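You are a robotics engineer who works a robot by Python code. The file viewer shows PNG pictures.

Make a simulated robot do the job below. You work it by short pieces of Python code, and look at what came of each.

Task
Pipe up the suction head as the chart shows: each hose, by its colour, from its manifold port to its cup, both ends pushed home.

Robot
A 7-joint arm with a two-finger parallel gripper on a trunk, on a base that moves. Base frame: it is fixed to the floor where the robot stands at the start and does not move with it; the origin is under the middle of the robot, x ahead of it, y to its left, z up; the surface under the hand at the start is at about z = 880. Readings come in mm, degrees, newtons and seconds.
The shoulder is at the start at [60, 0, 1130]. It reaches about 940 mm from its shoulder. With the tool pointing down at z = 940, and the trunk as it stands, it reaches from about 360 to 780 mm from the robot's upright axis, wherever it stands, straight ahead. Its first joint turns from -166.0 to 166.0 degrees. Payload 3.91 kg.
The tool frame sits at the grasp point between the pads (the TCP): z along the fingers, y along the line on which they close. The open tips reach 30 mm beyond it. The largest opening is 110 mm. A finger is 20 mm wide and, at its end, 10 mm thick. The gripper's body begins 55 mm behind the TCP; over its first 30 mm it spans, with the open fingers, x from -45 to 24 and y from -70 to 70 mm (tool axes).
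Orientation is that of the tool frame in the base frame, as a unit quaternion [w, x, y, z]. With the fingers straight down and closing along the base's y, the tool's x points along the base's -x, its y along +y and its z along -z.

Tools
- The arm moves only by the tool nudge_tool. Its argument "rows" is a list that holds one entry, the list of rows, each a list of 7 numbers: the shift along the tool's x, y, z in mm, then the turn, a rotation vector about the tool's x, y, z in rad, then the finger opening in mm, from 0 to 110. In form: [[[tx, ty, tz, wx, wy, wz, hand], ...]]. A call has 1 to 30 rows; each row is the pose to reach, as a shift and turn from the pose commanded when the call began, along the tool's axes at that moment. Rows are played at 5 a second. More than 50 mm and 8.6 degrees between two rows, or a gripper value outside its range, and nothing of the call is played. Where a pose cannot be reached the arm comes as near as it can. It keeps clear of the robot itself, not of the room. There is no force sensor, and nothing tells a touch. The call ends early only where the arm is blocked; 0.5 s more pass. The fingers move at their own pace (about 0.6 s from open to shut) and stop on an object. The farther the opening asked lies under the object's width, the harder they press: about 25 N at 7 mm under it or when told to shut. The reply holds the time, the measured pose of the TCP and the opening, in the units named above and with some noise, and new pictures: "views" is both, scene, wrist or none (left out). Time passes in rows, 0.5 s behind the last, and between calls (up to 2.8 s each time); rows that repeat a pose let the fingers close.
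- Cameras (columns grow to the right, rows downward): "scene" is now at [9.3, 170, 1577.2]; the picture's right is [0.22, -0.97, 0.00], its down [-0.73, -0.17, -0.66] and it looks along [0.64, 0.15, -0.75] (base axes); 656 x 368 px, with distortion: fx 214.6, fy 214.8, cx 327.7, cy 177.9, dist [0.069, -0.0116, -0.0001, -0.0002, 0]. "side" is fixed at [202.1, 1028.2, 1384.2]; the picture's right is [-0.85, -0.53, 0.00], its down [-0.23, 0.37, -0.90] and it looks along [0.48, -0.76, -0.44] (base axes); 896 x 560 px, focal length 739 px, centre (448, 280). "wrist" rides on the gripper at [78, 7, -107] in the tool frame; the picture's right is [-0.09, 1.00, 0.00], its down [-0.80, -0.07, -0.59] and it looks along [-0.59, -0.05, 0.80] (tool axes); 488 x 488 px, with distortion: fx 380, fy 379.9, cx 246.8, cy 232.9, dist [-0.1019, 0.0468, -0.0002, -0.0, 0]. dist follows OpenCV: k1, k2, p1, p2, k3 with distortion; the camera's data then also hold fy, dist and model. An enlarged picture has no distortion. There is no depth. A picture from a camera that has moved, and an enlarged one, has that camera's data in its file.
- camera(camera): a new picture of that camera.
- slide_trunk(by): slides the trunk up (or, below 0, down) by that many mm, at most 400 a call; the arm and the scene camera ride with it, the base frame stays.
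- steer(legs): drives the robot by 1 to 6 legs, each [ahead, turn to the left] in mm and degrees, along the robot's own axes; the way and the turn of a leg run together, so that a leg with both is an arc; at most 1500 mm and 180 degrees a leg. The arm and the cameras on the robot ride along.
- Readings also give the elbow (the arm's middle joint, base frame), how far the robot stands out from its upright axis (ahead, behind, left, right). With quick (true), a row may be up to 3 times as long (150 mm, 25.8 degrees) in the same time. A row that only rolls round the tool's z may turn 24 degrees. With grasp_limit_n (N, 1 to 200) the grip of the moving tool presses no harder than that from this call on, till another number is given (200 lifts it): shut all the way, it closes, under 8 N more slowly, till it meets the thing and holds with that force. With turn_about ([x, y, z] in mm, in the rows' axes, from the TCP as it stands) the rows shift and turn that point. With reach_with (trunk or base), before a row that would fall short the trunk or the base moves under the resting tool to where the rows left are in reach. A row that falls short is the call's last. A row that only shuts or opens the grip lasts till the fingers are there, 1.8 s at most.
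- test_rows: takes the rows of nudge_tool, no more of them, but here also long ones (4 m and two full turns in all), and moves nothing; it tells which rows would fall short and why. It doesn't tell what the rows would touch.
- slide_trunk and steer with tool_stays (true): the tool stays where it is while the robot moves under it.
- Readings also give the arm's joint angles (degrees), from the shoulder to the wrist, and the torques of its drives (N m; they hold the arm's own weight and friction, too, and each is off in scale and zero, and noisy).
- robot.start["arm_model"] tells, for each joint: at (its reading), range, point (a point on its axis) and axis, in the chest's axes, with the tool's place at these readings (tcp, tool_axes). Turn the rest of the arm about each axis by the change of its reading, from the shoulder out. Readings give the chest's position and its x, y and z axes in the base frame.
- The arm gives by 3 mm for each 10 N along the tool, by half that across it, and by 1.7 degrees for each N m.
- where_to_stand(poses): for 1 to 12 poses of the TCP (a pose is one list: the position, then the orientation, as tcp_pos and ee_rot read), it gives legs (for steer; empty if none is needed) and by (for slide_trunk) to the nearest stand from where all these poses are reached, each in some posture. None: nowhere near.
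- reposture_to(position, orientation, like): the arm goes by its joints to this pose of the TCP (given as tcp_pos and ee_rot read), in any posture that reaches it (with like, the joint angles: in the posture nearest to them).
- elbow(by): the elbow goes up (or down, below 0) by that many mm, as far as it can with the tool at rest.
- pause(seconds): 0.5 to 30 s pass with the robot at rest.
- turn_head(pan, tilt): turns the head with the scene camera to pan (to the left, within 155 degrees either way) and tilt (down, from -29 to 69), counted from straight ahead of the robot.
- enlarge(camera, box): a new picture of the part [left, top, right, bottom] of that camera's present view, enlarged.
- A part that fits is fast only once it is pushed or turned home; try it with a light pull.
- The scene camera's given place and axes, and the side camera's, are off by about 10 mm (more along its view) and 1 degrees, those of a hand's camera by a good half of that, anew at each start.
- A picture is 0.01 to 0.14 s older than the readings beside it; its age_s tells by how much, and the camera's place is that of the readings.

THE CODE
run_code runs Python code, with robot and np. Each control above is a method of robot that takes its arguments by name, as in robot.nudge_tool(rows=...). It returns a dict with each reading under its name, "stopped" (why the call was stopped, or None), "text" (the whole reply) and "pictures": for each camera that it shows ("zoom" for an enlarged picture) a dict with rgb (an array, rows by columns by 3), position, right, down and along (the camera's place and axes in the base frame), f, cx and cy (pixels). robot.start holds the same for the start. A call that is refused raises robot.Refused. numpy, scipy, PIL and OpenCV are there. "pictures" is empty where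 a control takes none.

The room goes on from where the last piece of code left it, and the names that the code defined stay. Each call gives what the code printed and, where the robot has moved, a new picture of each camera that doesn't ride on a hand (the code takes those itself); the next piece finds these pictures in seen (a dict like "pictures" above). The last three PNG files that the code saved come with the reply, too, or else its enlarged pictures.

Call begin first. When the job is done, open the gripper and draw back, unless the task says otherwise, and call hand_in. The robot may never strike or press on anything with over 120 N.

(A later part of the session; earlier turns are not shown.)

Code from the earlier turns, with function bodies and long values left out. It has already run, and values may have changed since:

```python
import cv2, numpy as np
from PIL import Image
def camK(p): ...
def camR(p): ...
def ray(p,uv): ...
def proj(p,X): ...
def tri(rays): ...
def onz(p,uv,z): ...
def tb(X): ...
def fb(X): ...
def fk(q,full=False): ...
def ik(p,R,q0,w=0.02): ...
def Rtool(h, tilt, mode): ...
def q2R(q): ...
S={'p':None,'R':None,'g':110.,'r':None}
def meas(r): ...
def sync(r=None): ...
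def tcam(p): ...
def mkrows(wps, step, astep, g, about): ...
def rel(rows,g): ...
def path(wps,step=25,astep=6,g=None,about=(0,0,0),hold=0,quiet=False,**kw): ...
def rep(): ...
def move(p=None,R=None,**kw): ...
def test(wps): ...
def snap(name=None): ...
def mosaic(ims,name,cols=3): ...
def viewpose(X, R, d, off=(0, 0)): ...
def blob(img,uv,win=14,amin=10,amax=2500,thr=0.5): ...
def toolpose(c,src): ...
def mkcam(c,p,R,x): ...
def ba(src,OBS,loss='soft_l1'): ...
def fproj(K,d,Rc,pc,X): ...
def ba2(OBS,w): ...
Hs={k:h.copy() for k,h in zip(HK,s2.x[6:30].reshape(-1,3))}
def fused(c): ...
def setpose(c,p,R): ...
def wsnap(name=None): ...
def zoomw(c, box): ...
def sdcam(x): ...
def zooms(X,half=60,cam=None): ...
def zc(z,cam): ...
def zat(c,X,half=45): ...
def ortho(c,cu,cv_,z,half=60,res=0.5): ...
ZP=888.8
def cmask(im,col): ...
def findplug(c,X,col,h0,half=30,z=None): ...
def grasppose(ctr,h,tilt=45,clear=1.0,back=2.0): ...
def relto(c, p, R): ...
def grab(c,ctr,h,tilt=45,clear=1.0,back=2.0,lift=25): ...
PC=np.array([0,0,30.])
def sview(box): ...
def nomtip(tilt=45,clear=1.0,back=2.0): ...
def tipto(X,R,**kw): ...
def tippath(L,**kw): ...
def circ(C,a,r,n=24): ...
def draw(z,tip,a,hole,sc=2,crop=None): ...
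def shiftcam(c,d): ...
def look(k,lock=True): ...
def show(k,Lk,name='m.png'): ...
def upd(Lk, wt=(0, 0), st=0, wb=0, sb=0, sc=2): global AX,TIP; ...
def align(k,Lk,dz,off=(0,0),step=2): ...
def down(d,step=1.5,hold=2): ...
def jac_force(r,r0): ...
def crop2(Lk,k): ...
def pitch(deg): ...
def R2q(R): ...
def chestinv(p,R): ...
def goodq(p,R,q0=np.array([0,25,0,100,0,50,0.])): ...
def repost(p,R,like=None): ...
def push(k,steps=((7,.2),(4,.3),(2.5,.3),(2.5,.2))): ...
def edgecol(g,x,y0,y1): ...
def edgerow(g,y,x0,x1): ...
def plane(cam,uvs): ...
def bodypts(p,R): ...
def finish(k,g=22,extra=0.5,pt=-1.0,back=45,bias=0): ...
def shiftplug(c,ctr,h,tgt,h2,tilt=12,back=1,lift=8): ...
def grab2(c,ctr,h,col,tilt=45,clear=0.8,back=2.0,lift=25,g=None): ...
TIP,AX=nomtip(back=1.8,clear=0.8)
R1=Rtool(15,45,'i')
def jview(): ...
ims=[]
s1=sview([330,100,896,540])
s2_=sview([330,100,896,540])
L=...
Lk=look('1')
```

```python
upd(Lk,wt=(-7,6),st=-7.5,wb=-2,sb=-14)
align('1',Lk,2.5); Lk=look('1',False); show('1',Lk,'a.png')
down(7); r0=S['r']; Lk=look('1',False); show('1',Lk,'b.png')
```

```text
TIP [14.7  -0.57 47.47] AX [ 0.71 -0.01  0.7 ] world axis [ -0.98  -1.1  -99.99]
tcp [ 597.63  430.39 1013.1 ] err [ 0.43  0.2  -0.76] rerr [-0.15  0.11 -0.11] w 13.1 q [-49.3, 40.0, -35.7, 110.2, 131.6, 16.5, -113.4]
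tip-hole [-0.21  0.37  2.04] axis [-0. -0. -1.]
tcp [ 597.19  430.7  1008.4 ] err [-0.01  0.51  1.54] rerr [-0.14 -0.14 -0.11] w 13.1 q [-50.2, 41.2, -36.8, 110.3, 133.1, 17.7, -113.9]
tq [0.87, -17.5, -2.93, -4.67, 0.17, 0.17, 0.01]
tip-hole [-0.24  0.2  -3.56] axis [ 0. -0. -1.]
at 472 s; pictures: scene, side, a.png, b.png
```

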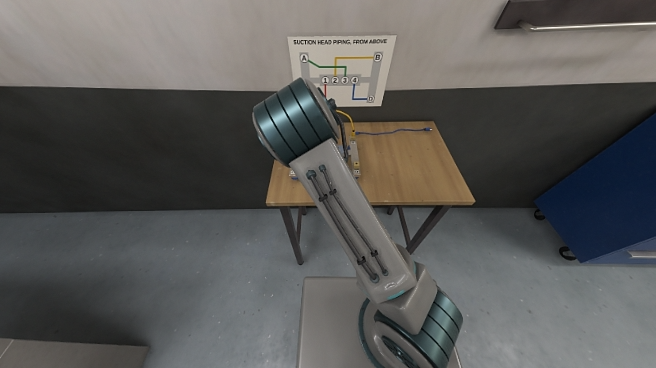

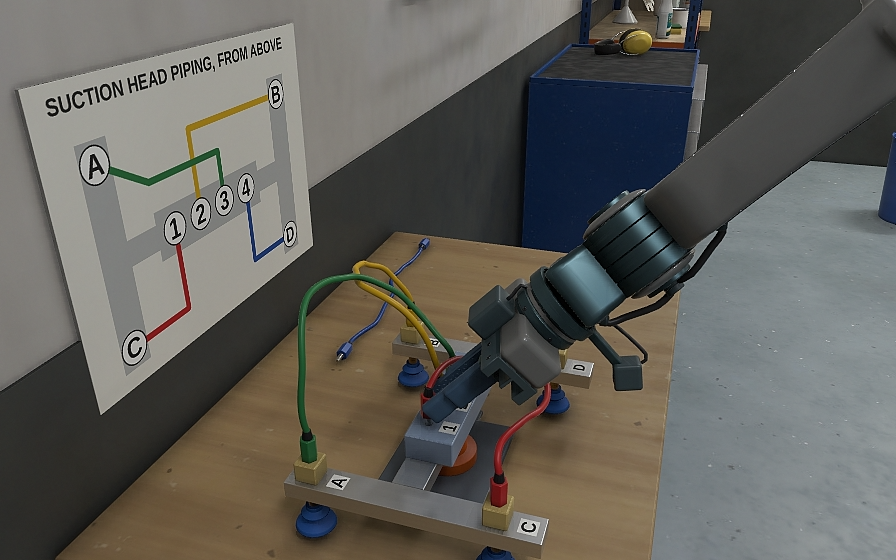

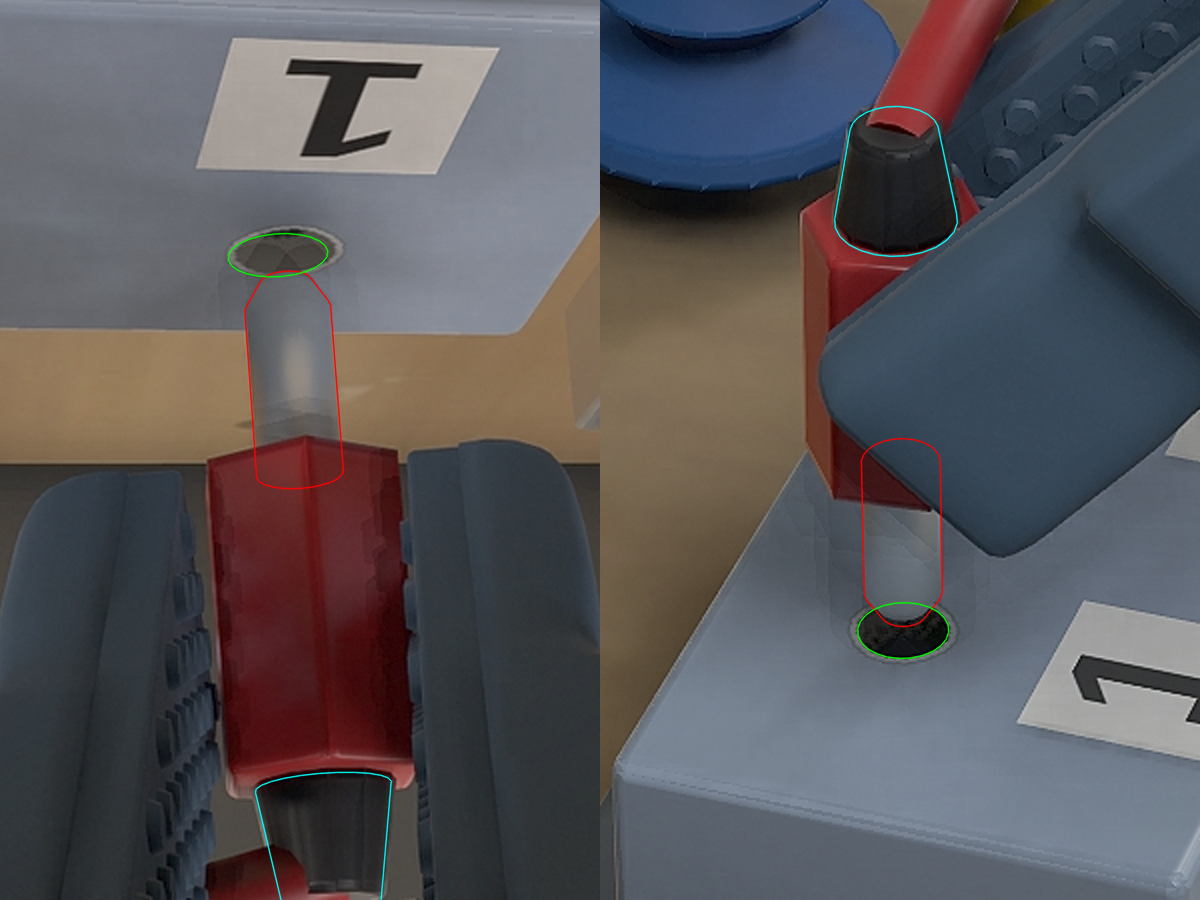

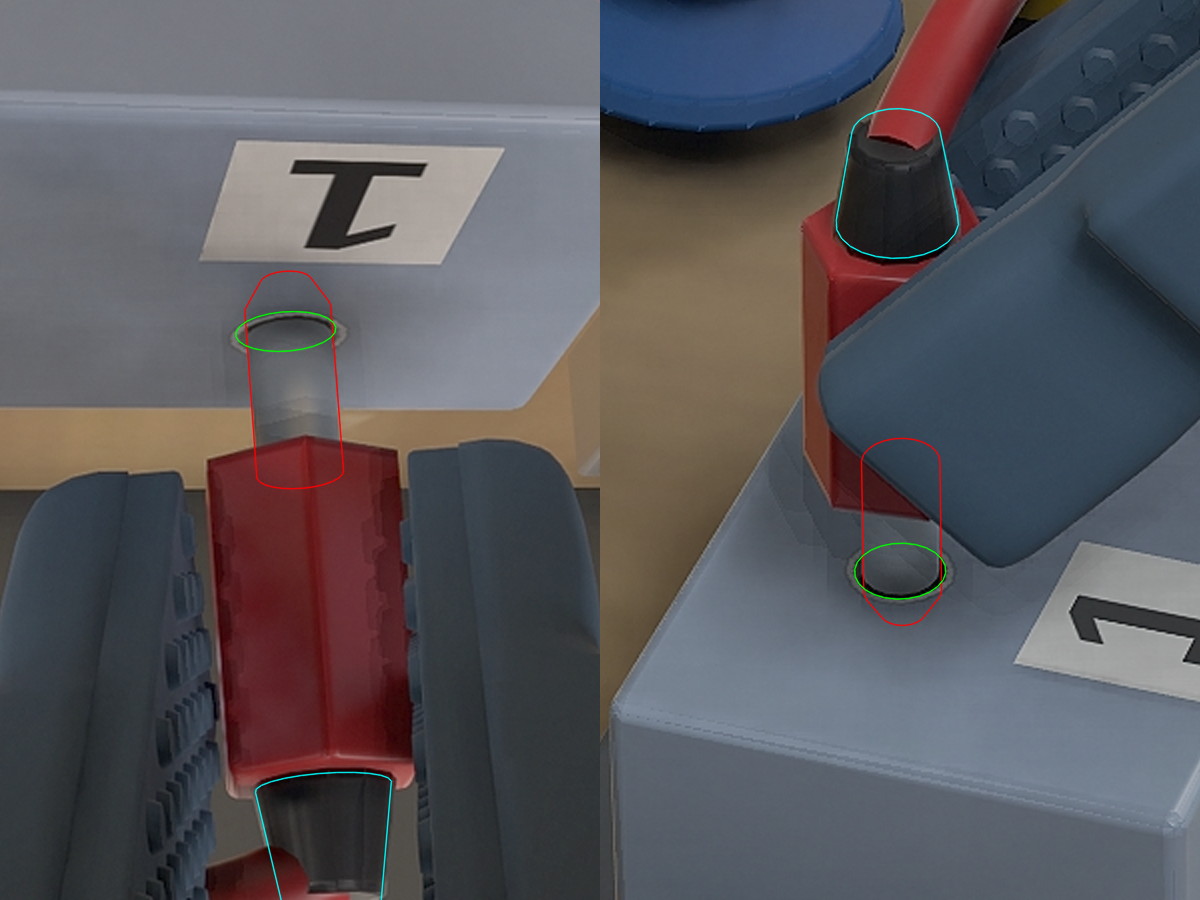

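```python
push('1')
```

```text
err [ 0.12 -1.12  2.96] F [ 1.   -0.7  -4.85] depth [ 0.21 -0.08 -8.2 ] w 13.1
err [-0.75 -1.11  5.04] F [  3.4    0.57 -10.81] depth [ -0.42   0.06 -10.94] w 13.2
err [-0.72 -1.61  4.61] F [-1.32  0.71 -4.71] depth [ -0.27  -0.09 -14.21] w 13.2
err [-0.14  0.05  7.13] F [  0.34   0.67 -10.18] depth [ -0.14   0.52 -13.8 ] w 13.2
at 476 s; pictures: scene, side, m.png
```

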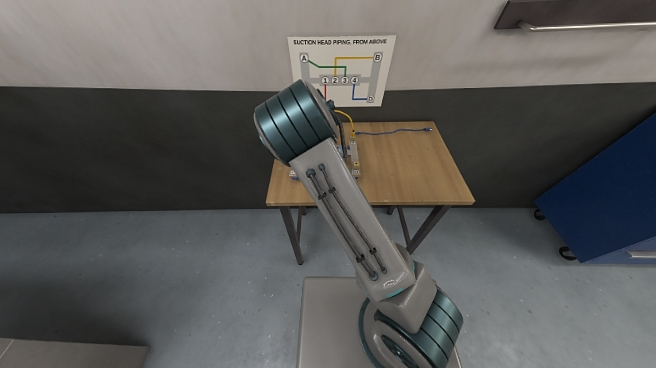

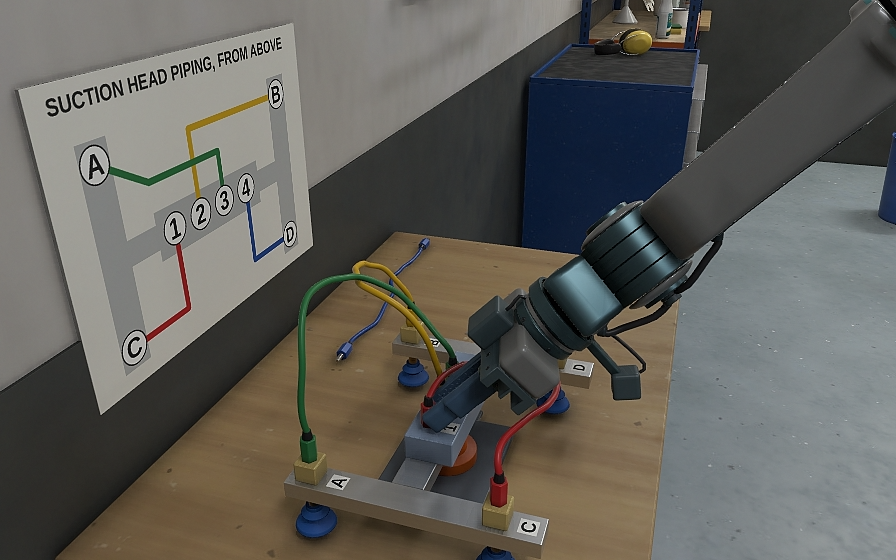

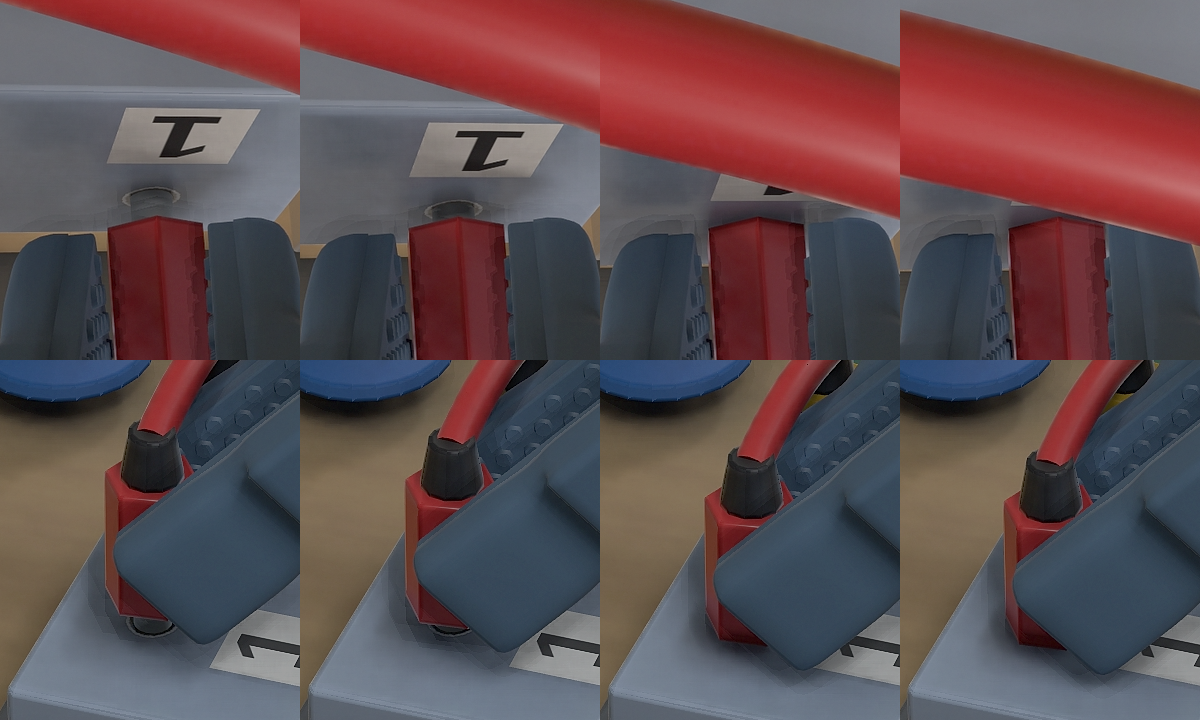

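```python
finish('1',g=20,extra=0.3,bias=0.5,back=60)
move(S['p']+[-10,0,130],step=20,hold=2)
Image.fromarray(sview([280,240,680,540])).save('s.png')
```

```text
pressed [-0.14  0.05  7.43] [  1.07   0.87 -10.29]
pulled: dz 0.10000000000002274 [ 0.43  0.2  -0.99] [-2.27 -1.5  10.55]
tcp [ 555.2  417.3 1041. ] err [-0.61 -1.45  1.81] rerr [-0.09  0.37  0.03] w 20.4 q [-54.4, 33.0, -39.6, 118.4, 133.7, 16.4, -117.2]
tcp [ 545.04  417.29 1170.6 ] err [-0.77 -1.46  1.41] rerr [-0.09  0.37  0.03] w 20.4 q [-5.8, 13.7, 19.5, 113.4, 131.1, -12.3, -128.3]
at 484 s; pictures: scene, side, m.png, s.png
```

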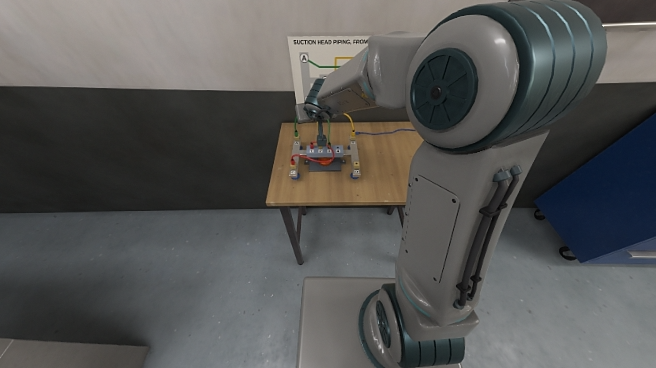

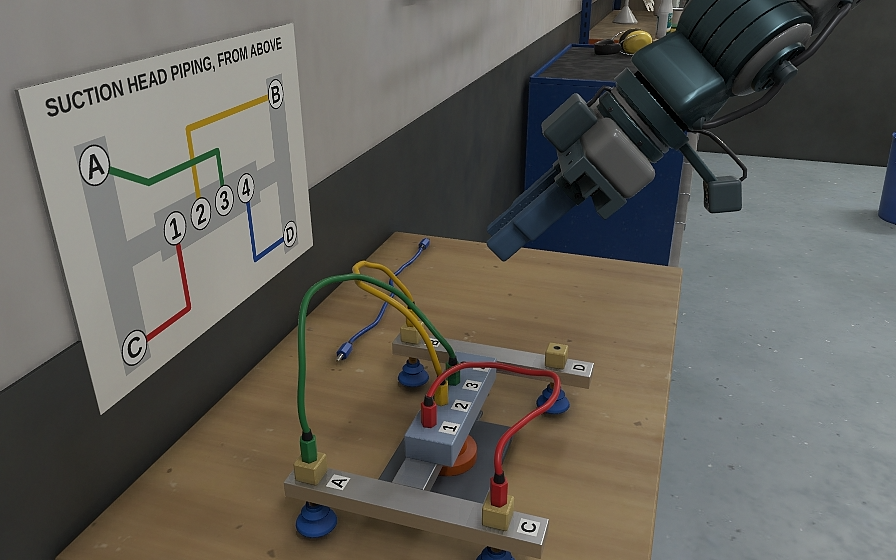

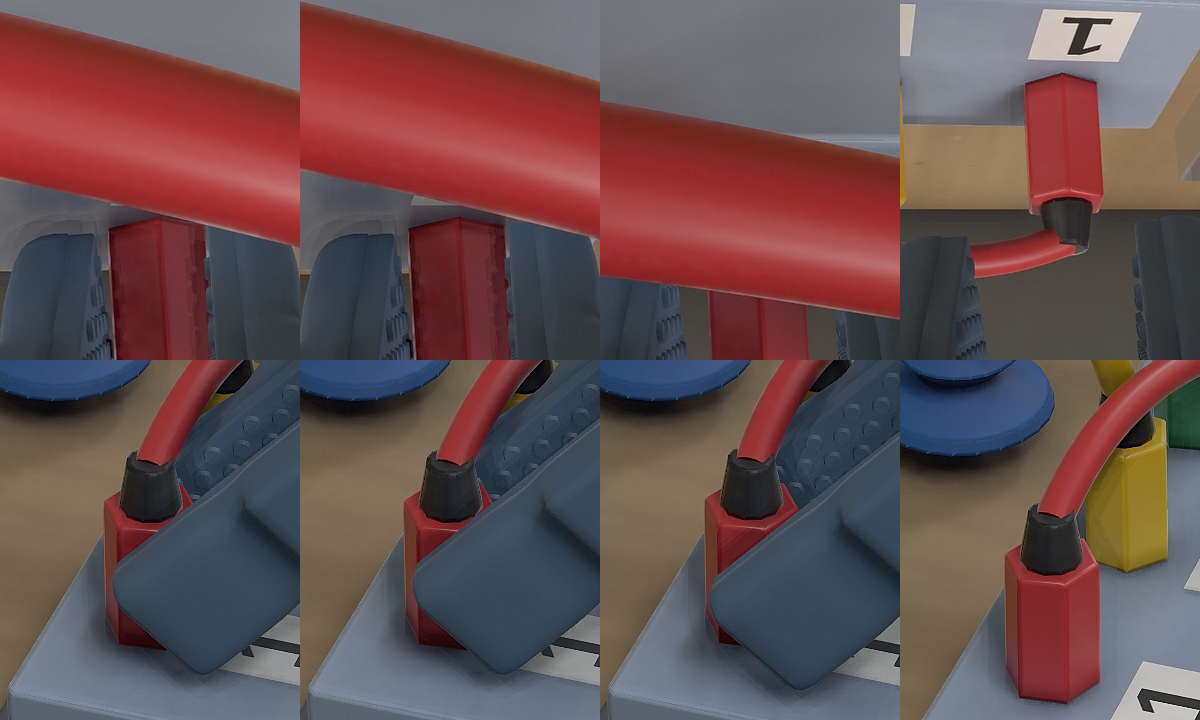

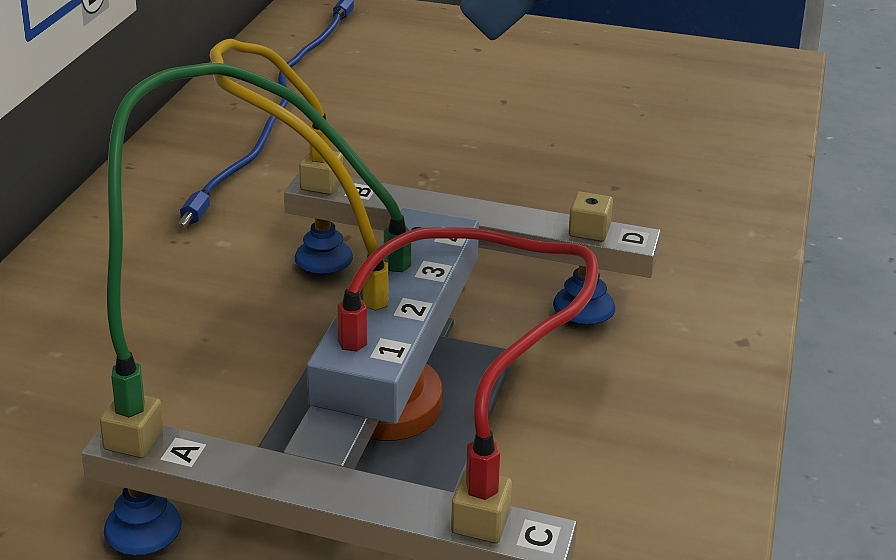

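```python
move(S['p']+[-10,-60,50],step=25)
repost([560,-60,1160],Rtool(275,30,'g'))
r=robot.steer(legs=[[200,0]]); print(r['stopped'],tb(r['chest position'])); sync(); rep()
X=np.array([835.6,-127,ZP]); p,R=grasppose(X,278); print(bodypts(p,R).max(0))
W=[(p+[-30,0,90],R),(p+[0,0,30],R)]; test(W+[(p,R)])
path(W,step=20,g=28,hold=2,about=PC)
c=wsnap(); z=zat(c,X,70); ctr,h,im=findplug(z,X,'b',270)
mosaic([c['rgb'],z['rgb'],im],'m.png')
```

```text
tcp [ 536.73  360.4  1219.8 ] err [0.92 1.65 0.61] rerr [-0.09  0.37  0.03] w 20.4 q [28.2, 8.7, 47.7, 113.7, 155.5, -16.1, -158.1]
like [ 18.  32.   2.  80. -33.  60. -98.] 0.012523093061233757
None
tcp [ 560.14  -59.63 1161.2 ] err [0.14 0.37 1.2 ] rerr [-0.05  0.15  0.17] w 20.4 q [17.3, 31.8, 0.0, 80.1, -32.3, 59.8, -98.6]
None [ 146.12  217.71 1130.5 ]
tcp [ 757.8   -64.11 1160.  ] err [0. 0. 0.] rerr [0. 0. 0.] w 20.4 q [17.3, 31.8, 0.0, 80.2, -32.3, 59.6, -98.6]
[ 899.18   10.37 1057.96]
every row is in reach
tcp [ 832.1  -108.57  941.  ] err [-0.81 -0.66 -0.58] rerr [ 0.09 -0.    0.08] w 28.4 q [8.8, 60.0, -12.2, 72.7, -51.0, 40.6, -74.4]
plug [ 835.17 -131.01  888.8 ] h 271.5 size 22.786903 12.653836
at 496 s; pictures: scene, side, m.png
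```

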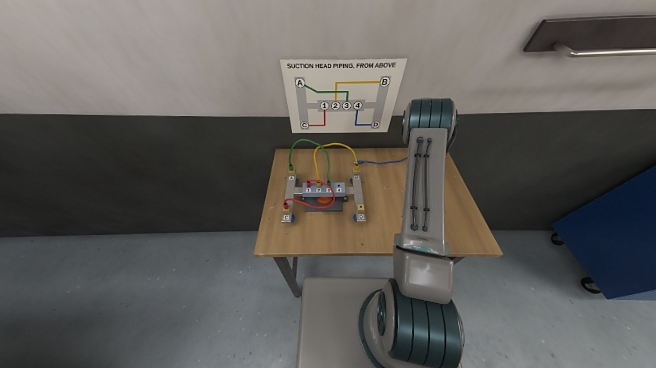

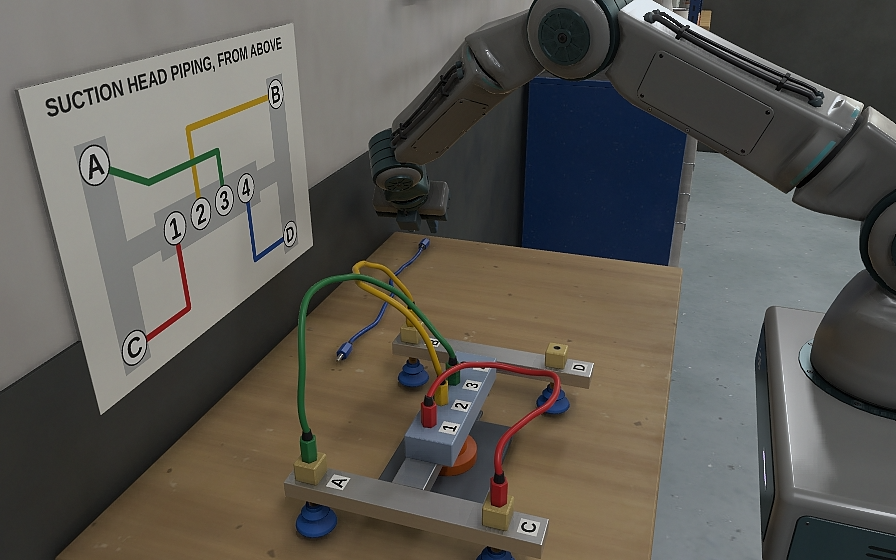

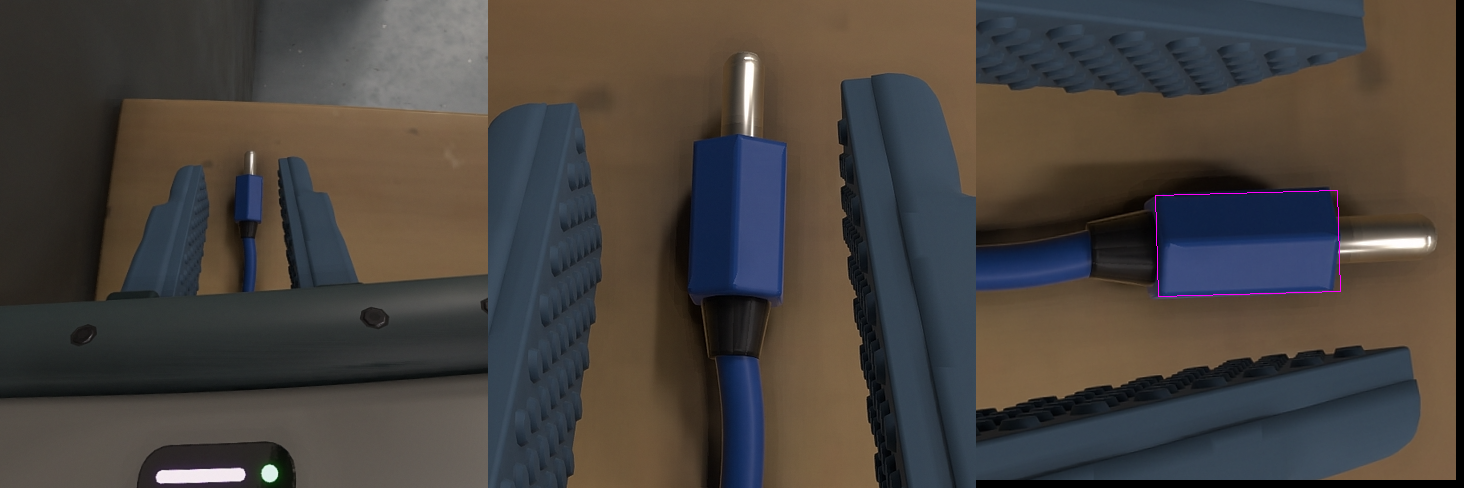

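```python
G=grab2(c,ctr,h+1,'b',back=2.0); TIP,AX=nomtip(back=2.0,clear=0.8)
assert G is not None and 12<S['r']['gripper_width']<14.8
tippath([([790,-165,960],Rtool(272,45,'g')),([750,-130,1080],Rtool(268,35,'g')),([730,-60,1190],Rtool(262,25,'g')),([710,-50,1240],Rtool(255,15,'g'))],step=18,astep=4,hold=3)
```

```text
plug [ 833.53 -130.81  888.8 ] h 271.8 size 22.476091 12.689852
corr [-0.27 -0.99 -2.9 ]
tcp [ 832.76 -111.49  910.8 ] err [-1.45  0.55 -0.65] rerr [-0.04  0.19  0.08] w 28.4 q [9.4, 65.5, -11.7, 66.1, -47.8, 46.1, -72.8]
tcp [ 833.66 -111.59  934.8 ] err [-0.55  0.45 -1.65] rerr [-0.04  0.19  0.08] w 13.5 q [9.5, 63.0, -11.3, 66.7, -47.4, 47.4, -74.5]
tcp [ 718.74  -22.15 1281.6 ] err [ 1.74  1.71 -0.1 ] rerr [-0.04 -0.    0.04] w 13.5 q [19.1, 27.1, 0.4, 64.6, -15.2, 87.3, -94.0]
at 508 s; pictures: scene, side, m.png
```

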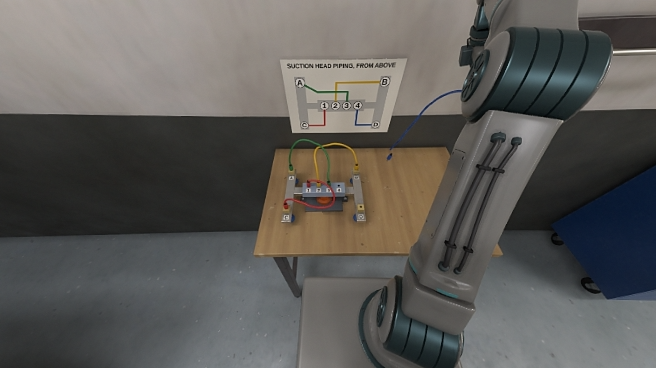

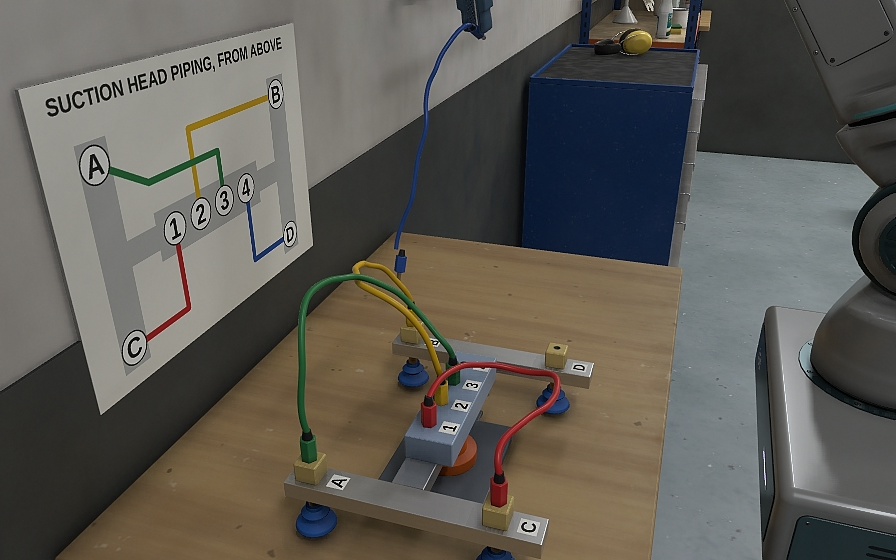

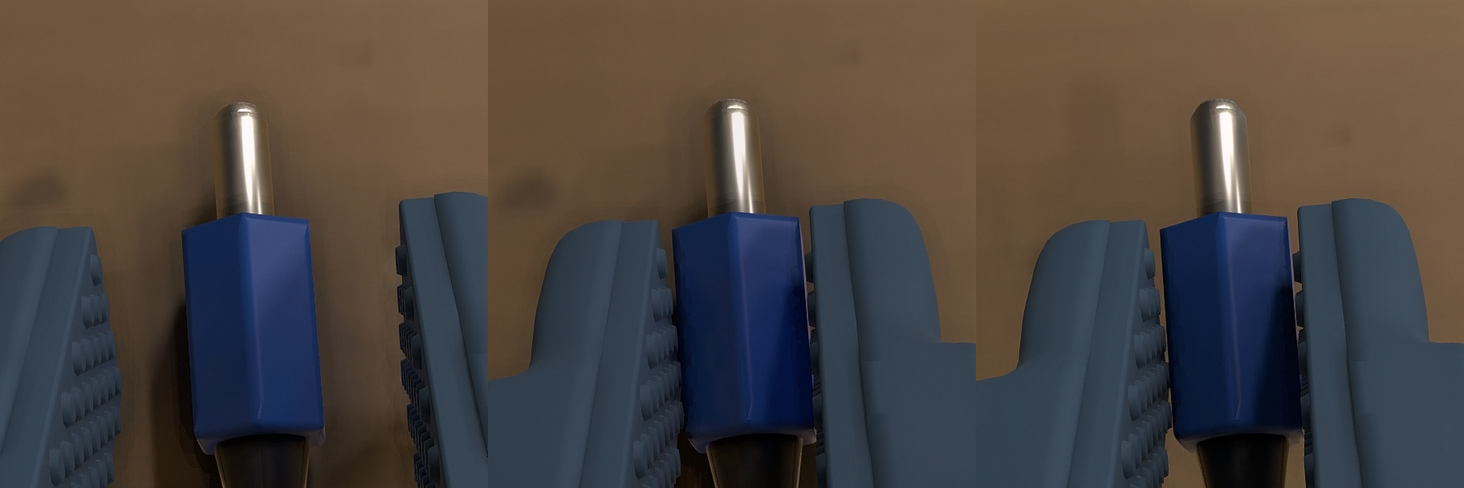

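```python
r=robot.steer(legs=[[-190,0]]); print(r['stopped'],tb(r['chest position'])); sync(); rep()
L=[([540,-40,1230],Rtool(45,5,'i')),([550,0,1215],Rtool(0,15,'i')),([555,50,1200],Rtool(-45,30,'i')),([560,80,1180],Rtool(-80,45,'i'))]
test([(np.array(X)-R@TIP,R) for X,R in L])
tippath(L,step=15,astep=5,hold=5)
ims=[sview([300,50,860,400])]
tippath([([560,100,1135],Rtool(-80,45,'i')),([565,200,1090],Rtool(-65,45,'i'))],step=12,astep=4,hold=2); ims.append(sview([300,100,860,450]))
mosaic(ims,'m.png',2)
```

```text
None [ -48.55  220.47 1130.6 ]
tcp [ 526.26  -18.35 1280.6 ] err [0. 0. 0.] rerr [0. 0. 0.] w 13.5 q [19.1, 27.0, 0.4, 64.6, -15.2, 87.2, -94.0]
every row is in reach
tcp [ 555.3  102.1 1224.9] err [-0.78 -0.14  0.62] rerr [-0.35 -0.1   0.19] w 13.4 q [-24.5, 24.5, -28.5, 90.0, -37.1, 63.2, 94.2]
tcp [ 553.42  219.33 1135.4 ] err [-2.03 -1.14  1.12] rerr [-0.14  0.01  0.23] w 13.4 q [-35.4, 26.7, -25.2, 102.0, -43.7, 51.7, 105.1]
at 525 s; pictures: scene, side, m.png
```

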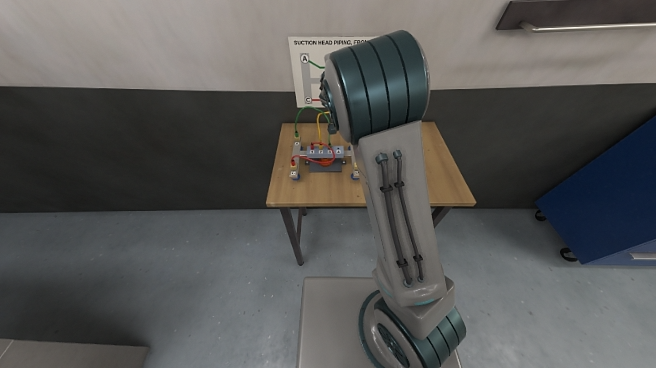

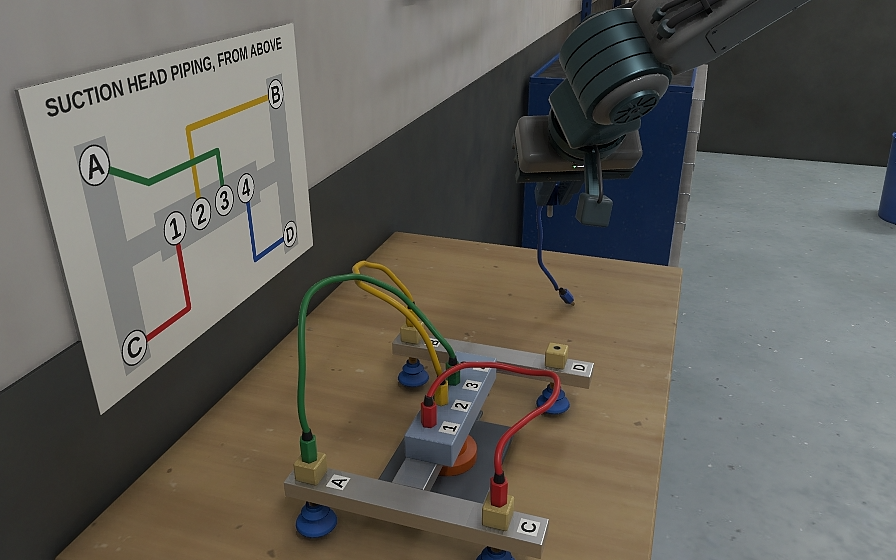

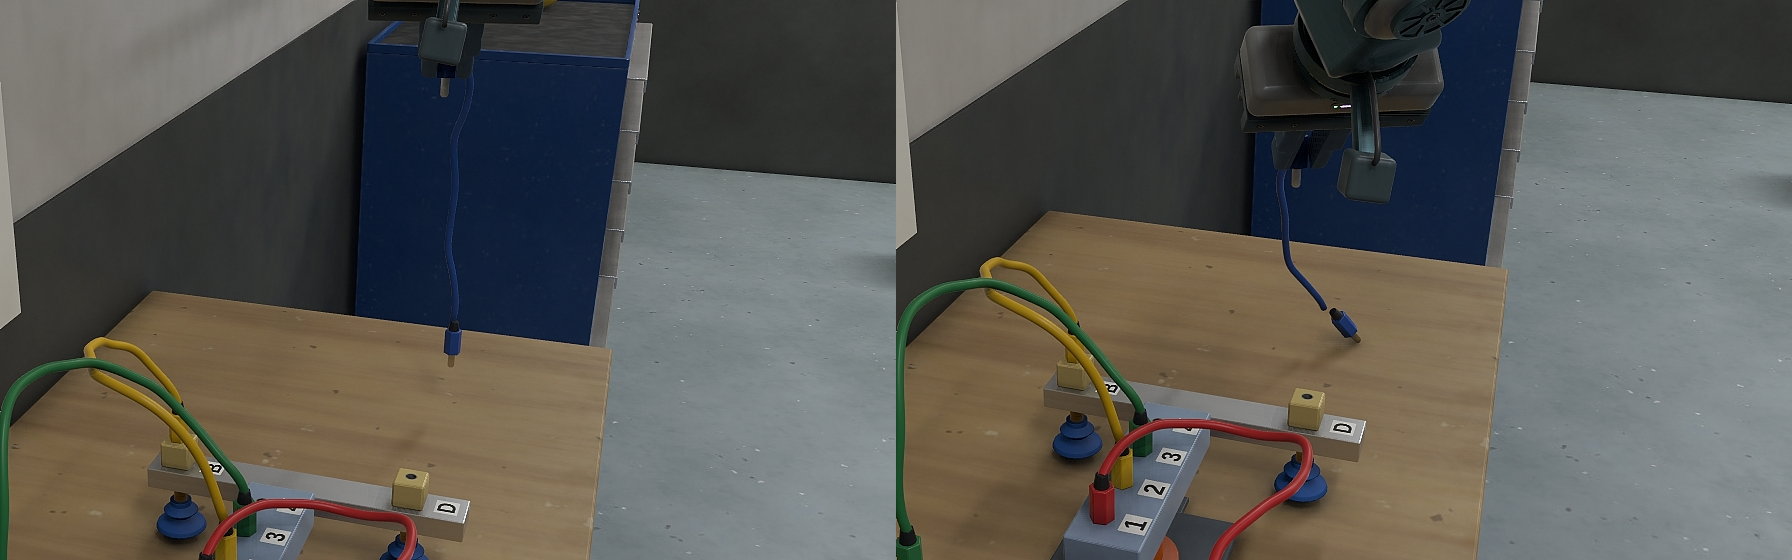

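```python
R4=Rtool(25,45,'i')
L=[([575,255,1065],Rtool(-25,30,'i')),([590,295,1035],Rtool(25,30,'i')),([608,318,1005],R4),(Hs['4']+[0,0,22],R4),(Hs['4']+[0,0,10],R4)]
r=test([(np.array(X)-R@TIP,R) for X,R in L+[(Hs['4']-[0,0,22],Rtool(25,43,'i'))]])
if r['text'].startswith('every row'):
    tippath(L[:2],step=10,astep=4); tippath(L[2:],step=8,astep=3,hold=3)
    Lk=look('4'); show('4',Lk); Image.fromarray(Lk[0]['rgb']).save('w.png')
```

```text
every row is in reach
tcp [ 579.14  290.26 1084.  ] err [-1.48 -0.36  0.38] rerr [-0.04  0.21 -0.07] w 13.5 q [22.3, 26.9, 33.2, 107.6, -11.0, 21.3, -11.9]
tcp [ 600.05  318.17 1023.9 ] err [-0.47 -0.7   1.44] rerr [0.02 0.11 0.03] w 13.5 q [18.2, 34.4, 29.4, 114.7, -10.7, -7.7, -13.9]
hole lock shift [-0.51  0.4  -0.61]
tip-hole [-1.13 -0.64 11.12] axis [-0.  0. -1.]
at 537 s; pictures: scene, side, m.png, w.png
```

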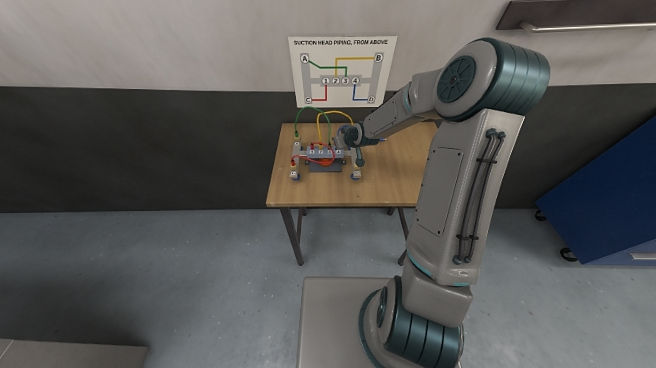

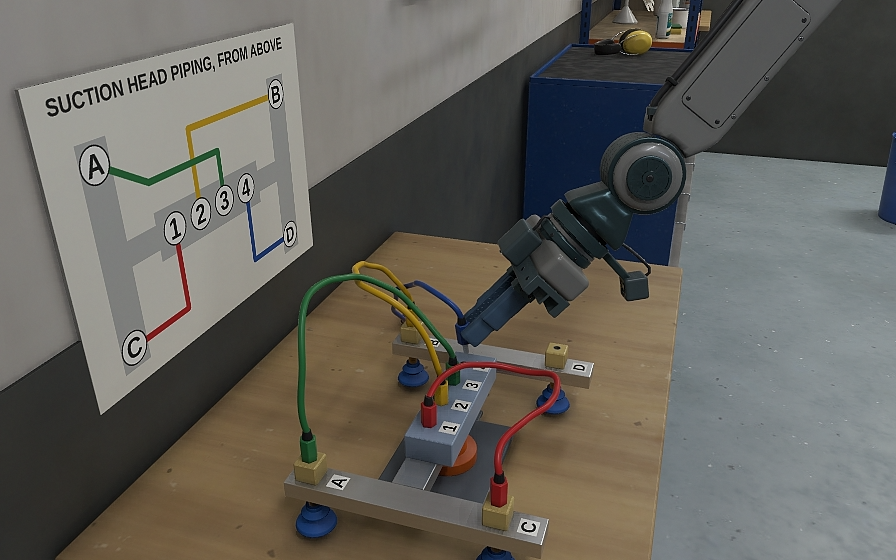

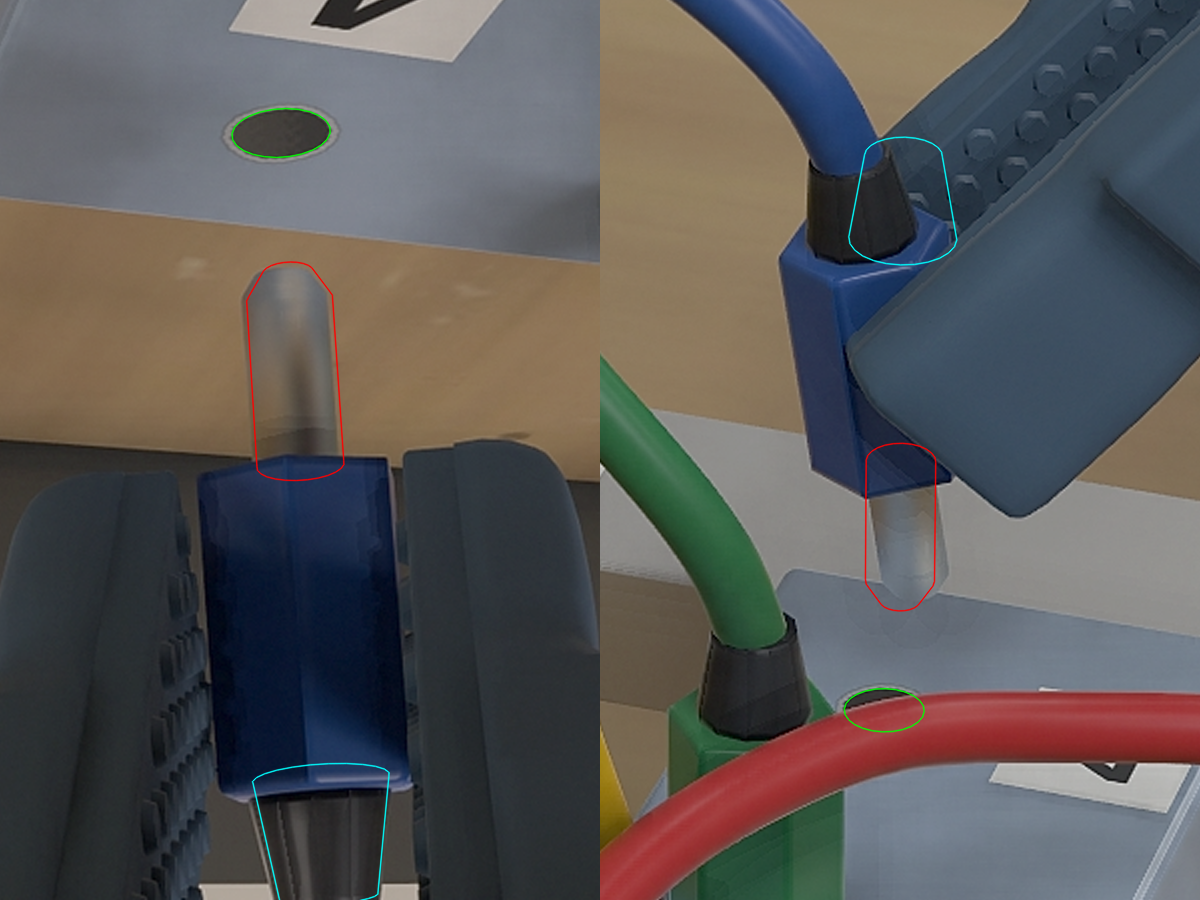

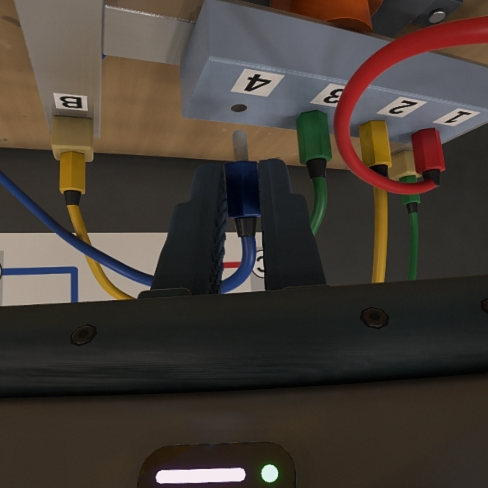

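```python
upd(Lk,wt=(-4,5),st=13.5,wb=-1,sb=-54)
align('4',Lk,9)
Lk=look('4'); show('4',Lk); Image.fromarray(sview([330,220,650,420])).save('s.png')
```

```text
TIP [15.88 -0.23 45.47] AX [0.81 0.   0.59] world axis [-13.94  -6.16 -98.83]
tcp [ 595.94  319.02 1015.7 ] err [-1.31  1.16 -0.07] rerr [ 0.03 -0.09 -0.28] w 13.5 q [21.1, 36.8, 31.2, 119.7, -13.4, -22.3, -14.5]
hole lock shift [ 0.29 -0.66  0.09]
tip-hole [0.05 0.98 8.64] axis [ 0.  0. -1.]
at 538 s; pictures: scene, side, m.png, s.png
```

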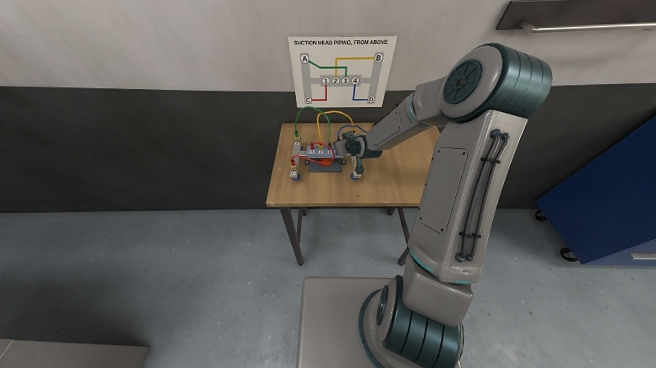

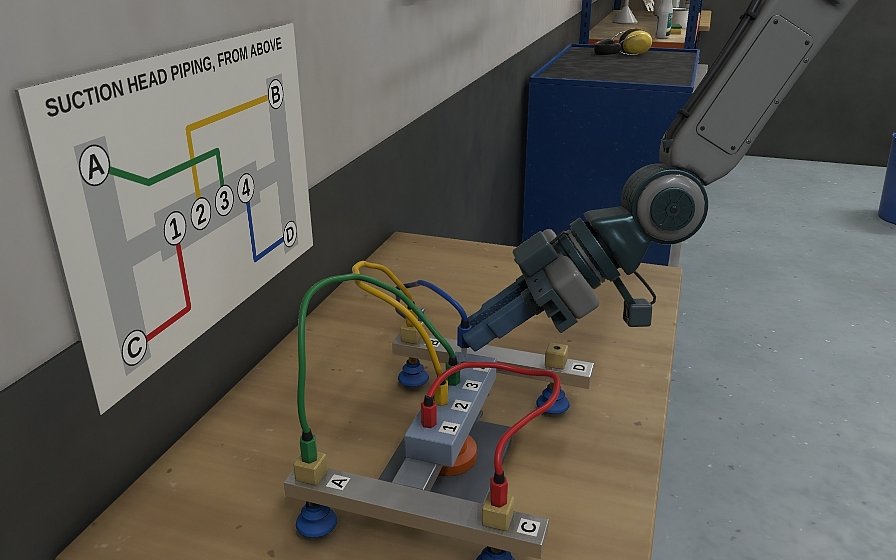

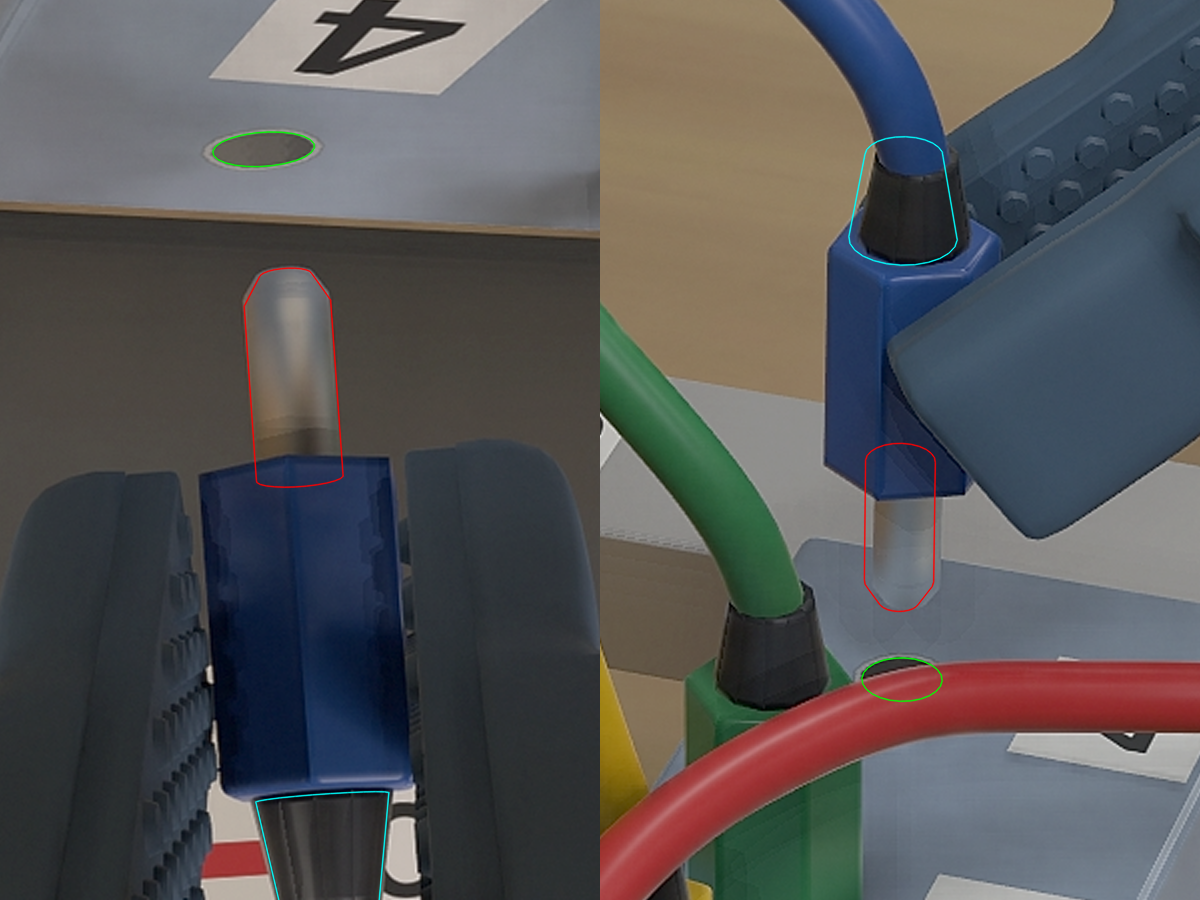

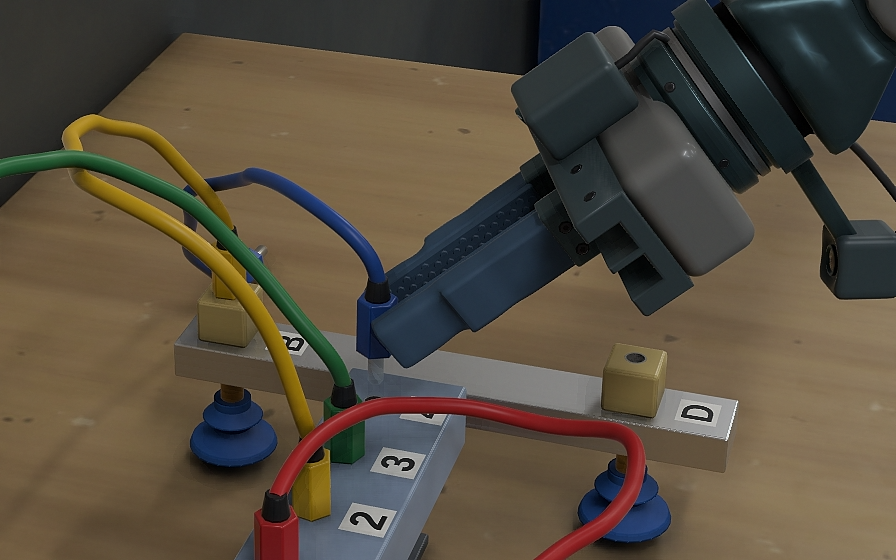

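```python
upd(Lk,wt=(0,0),st=7,wb=0,sb=13)
align('4',Lk,2.5); Lk=look('4',False); show('4',Lk,'a.png')
down(7); r0=S['r']; Lk=look('4',False); show('4',Lk,'b.png')
```

```text
TIP [16.09 -0.2  44.92] AX [0.8 0.  0.6] world axis [  1.46   0.55 -99.99]
tcp [ 597.33  318.39 1011.9 ] err [-0.98  1.08  2.02] rerr [ 0.09  0.03 -0.19] w 13.5 q [20.7, 37.4, 30.8, 118.9, -13.3, -21.1, -14.6]
tip-hole [0.41 0.12 3.45] axis [-0.  0. -1.]
tcp [ 595.96  317.78 1004.9 ] err [-2.35  0.47  2.02] rerr [ 0.16 -0.12 -0.03] w 13.5 q [20.3, 38.2, 30.3, 119.1, -13.2, -22.2, -14.9]
tq [0.51, -16.58, 3.39, -4.03, 0.01, -0.45, 0.09]
tip-hole [-0.51  0.2  -3.19] axis [-0.  0. -1.]
at 541 s; pictures: scene, side, a.png, b.png
```

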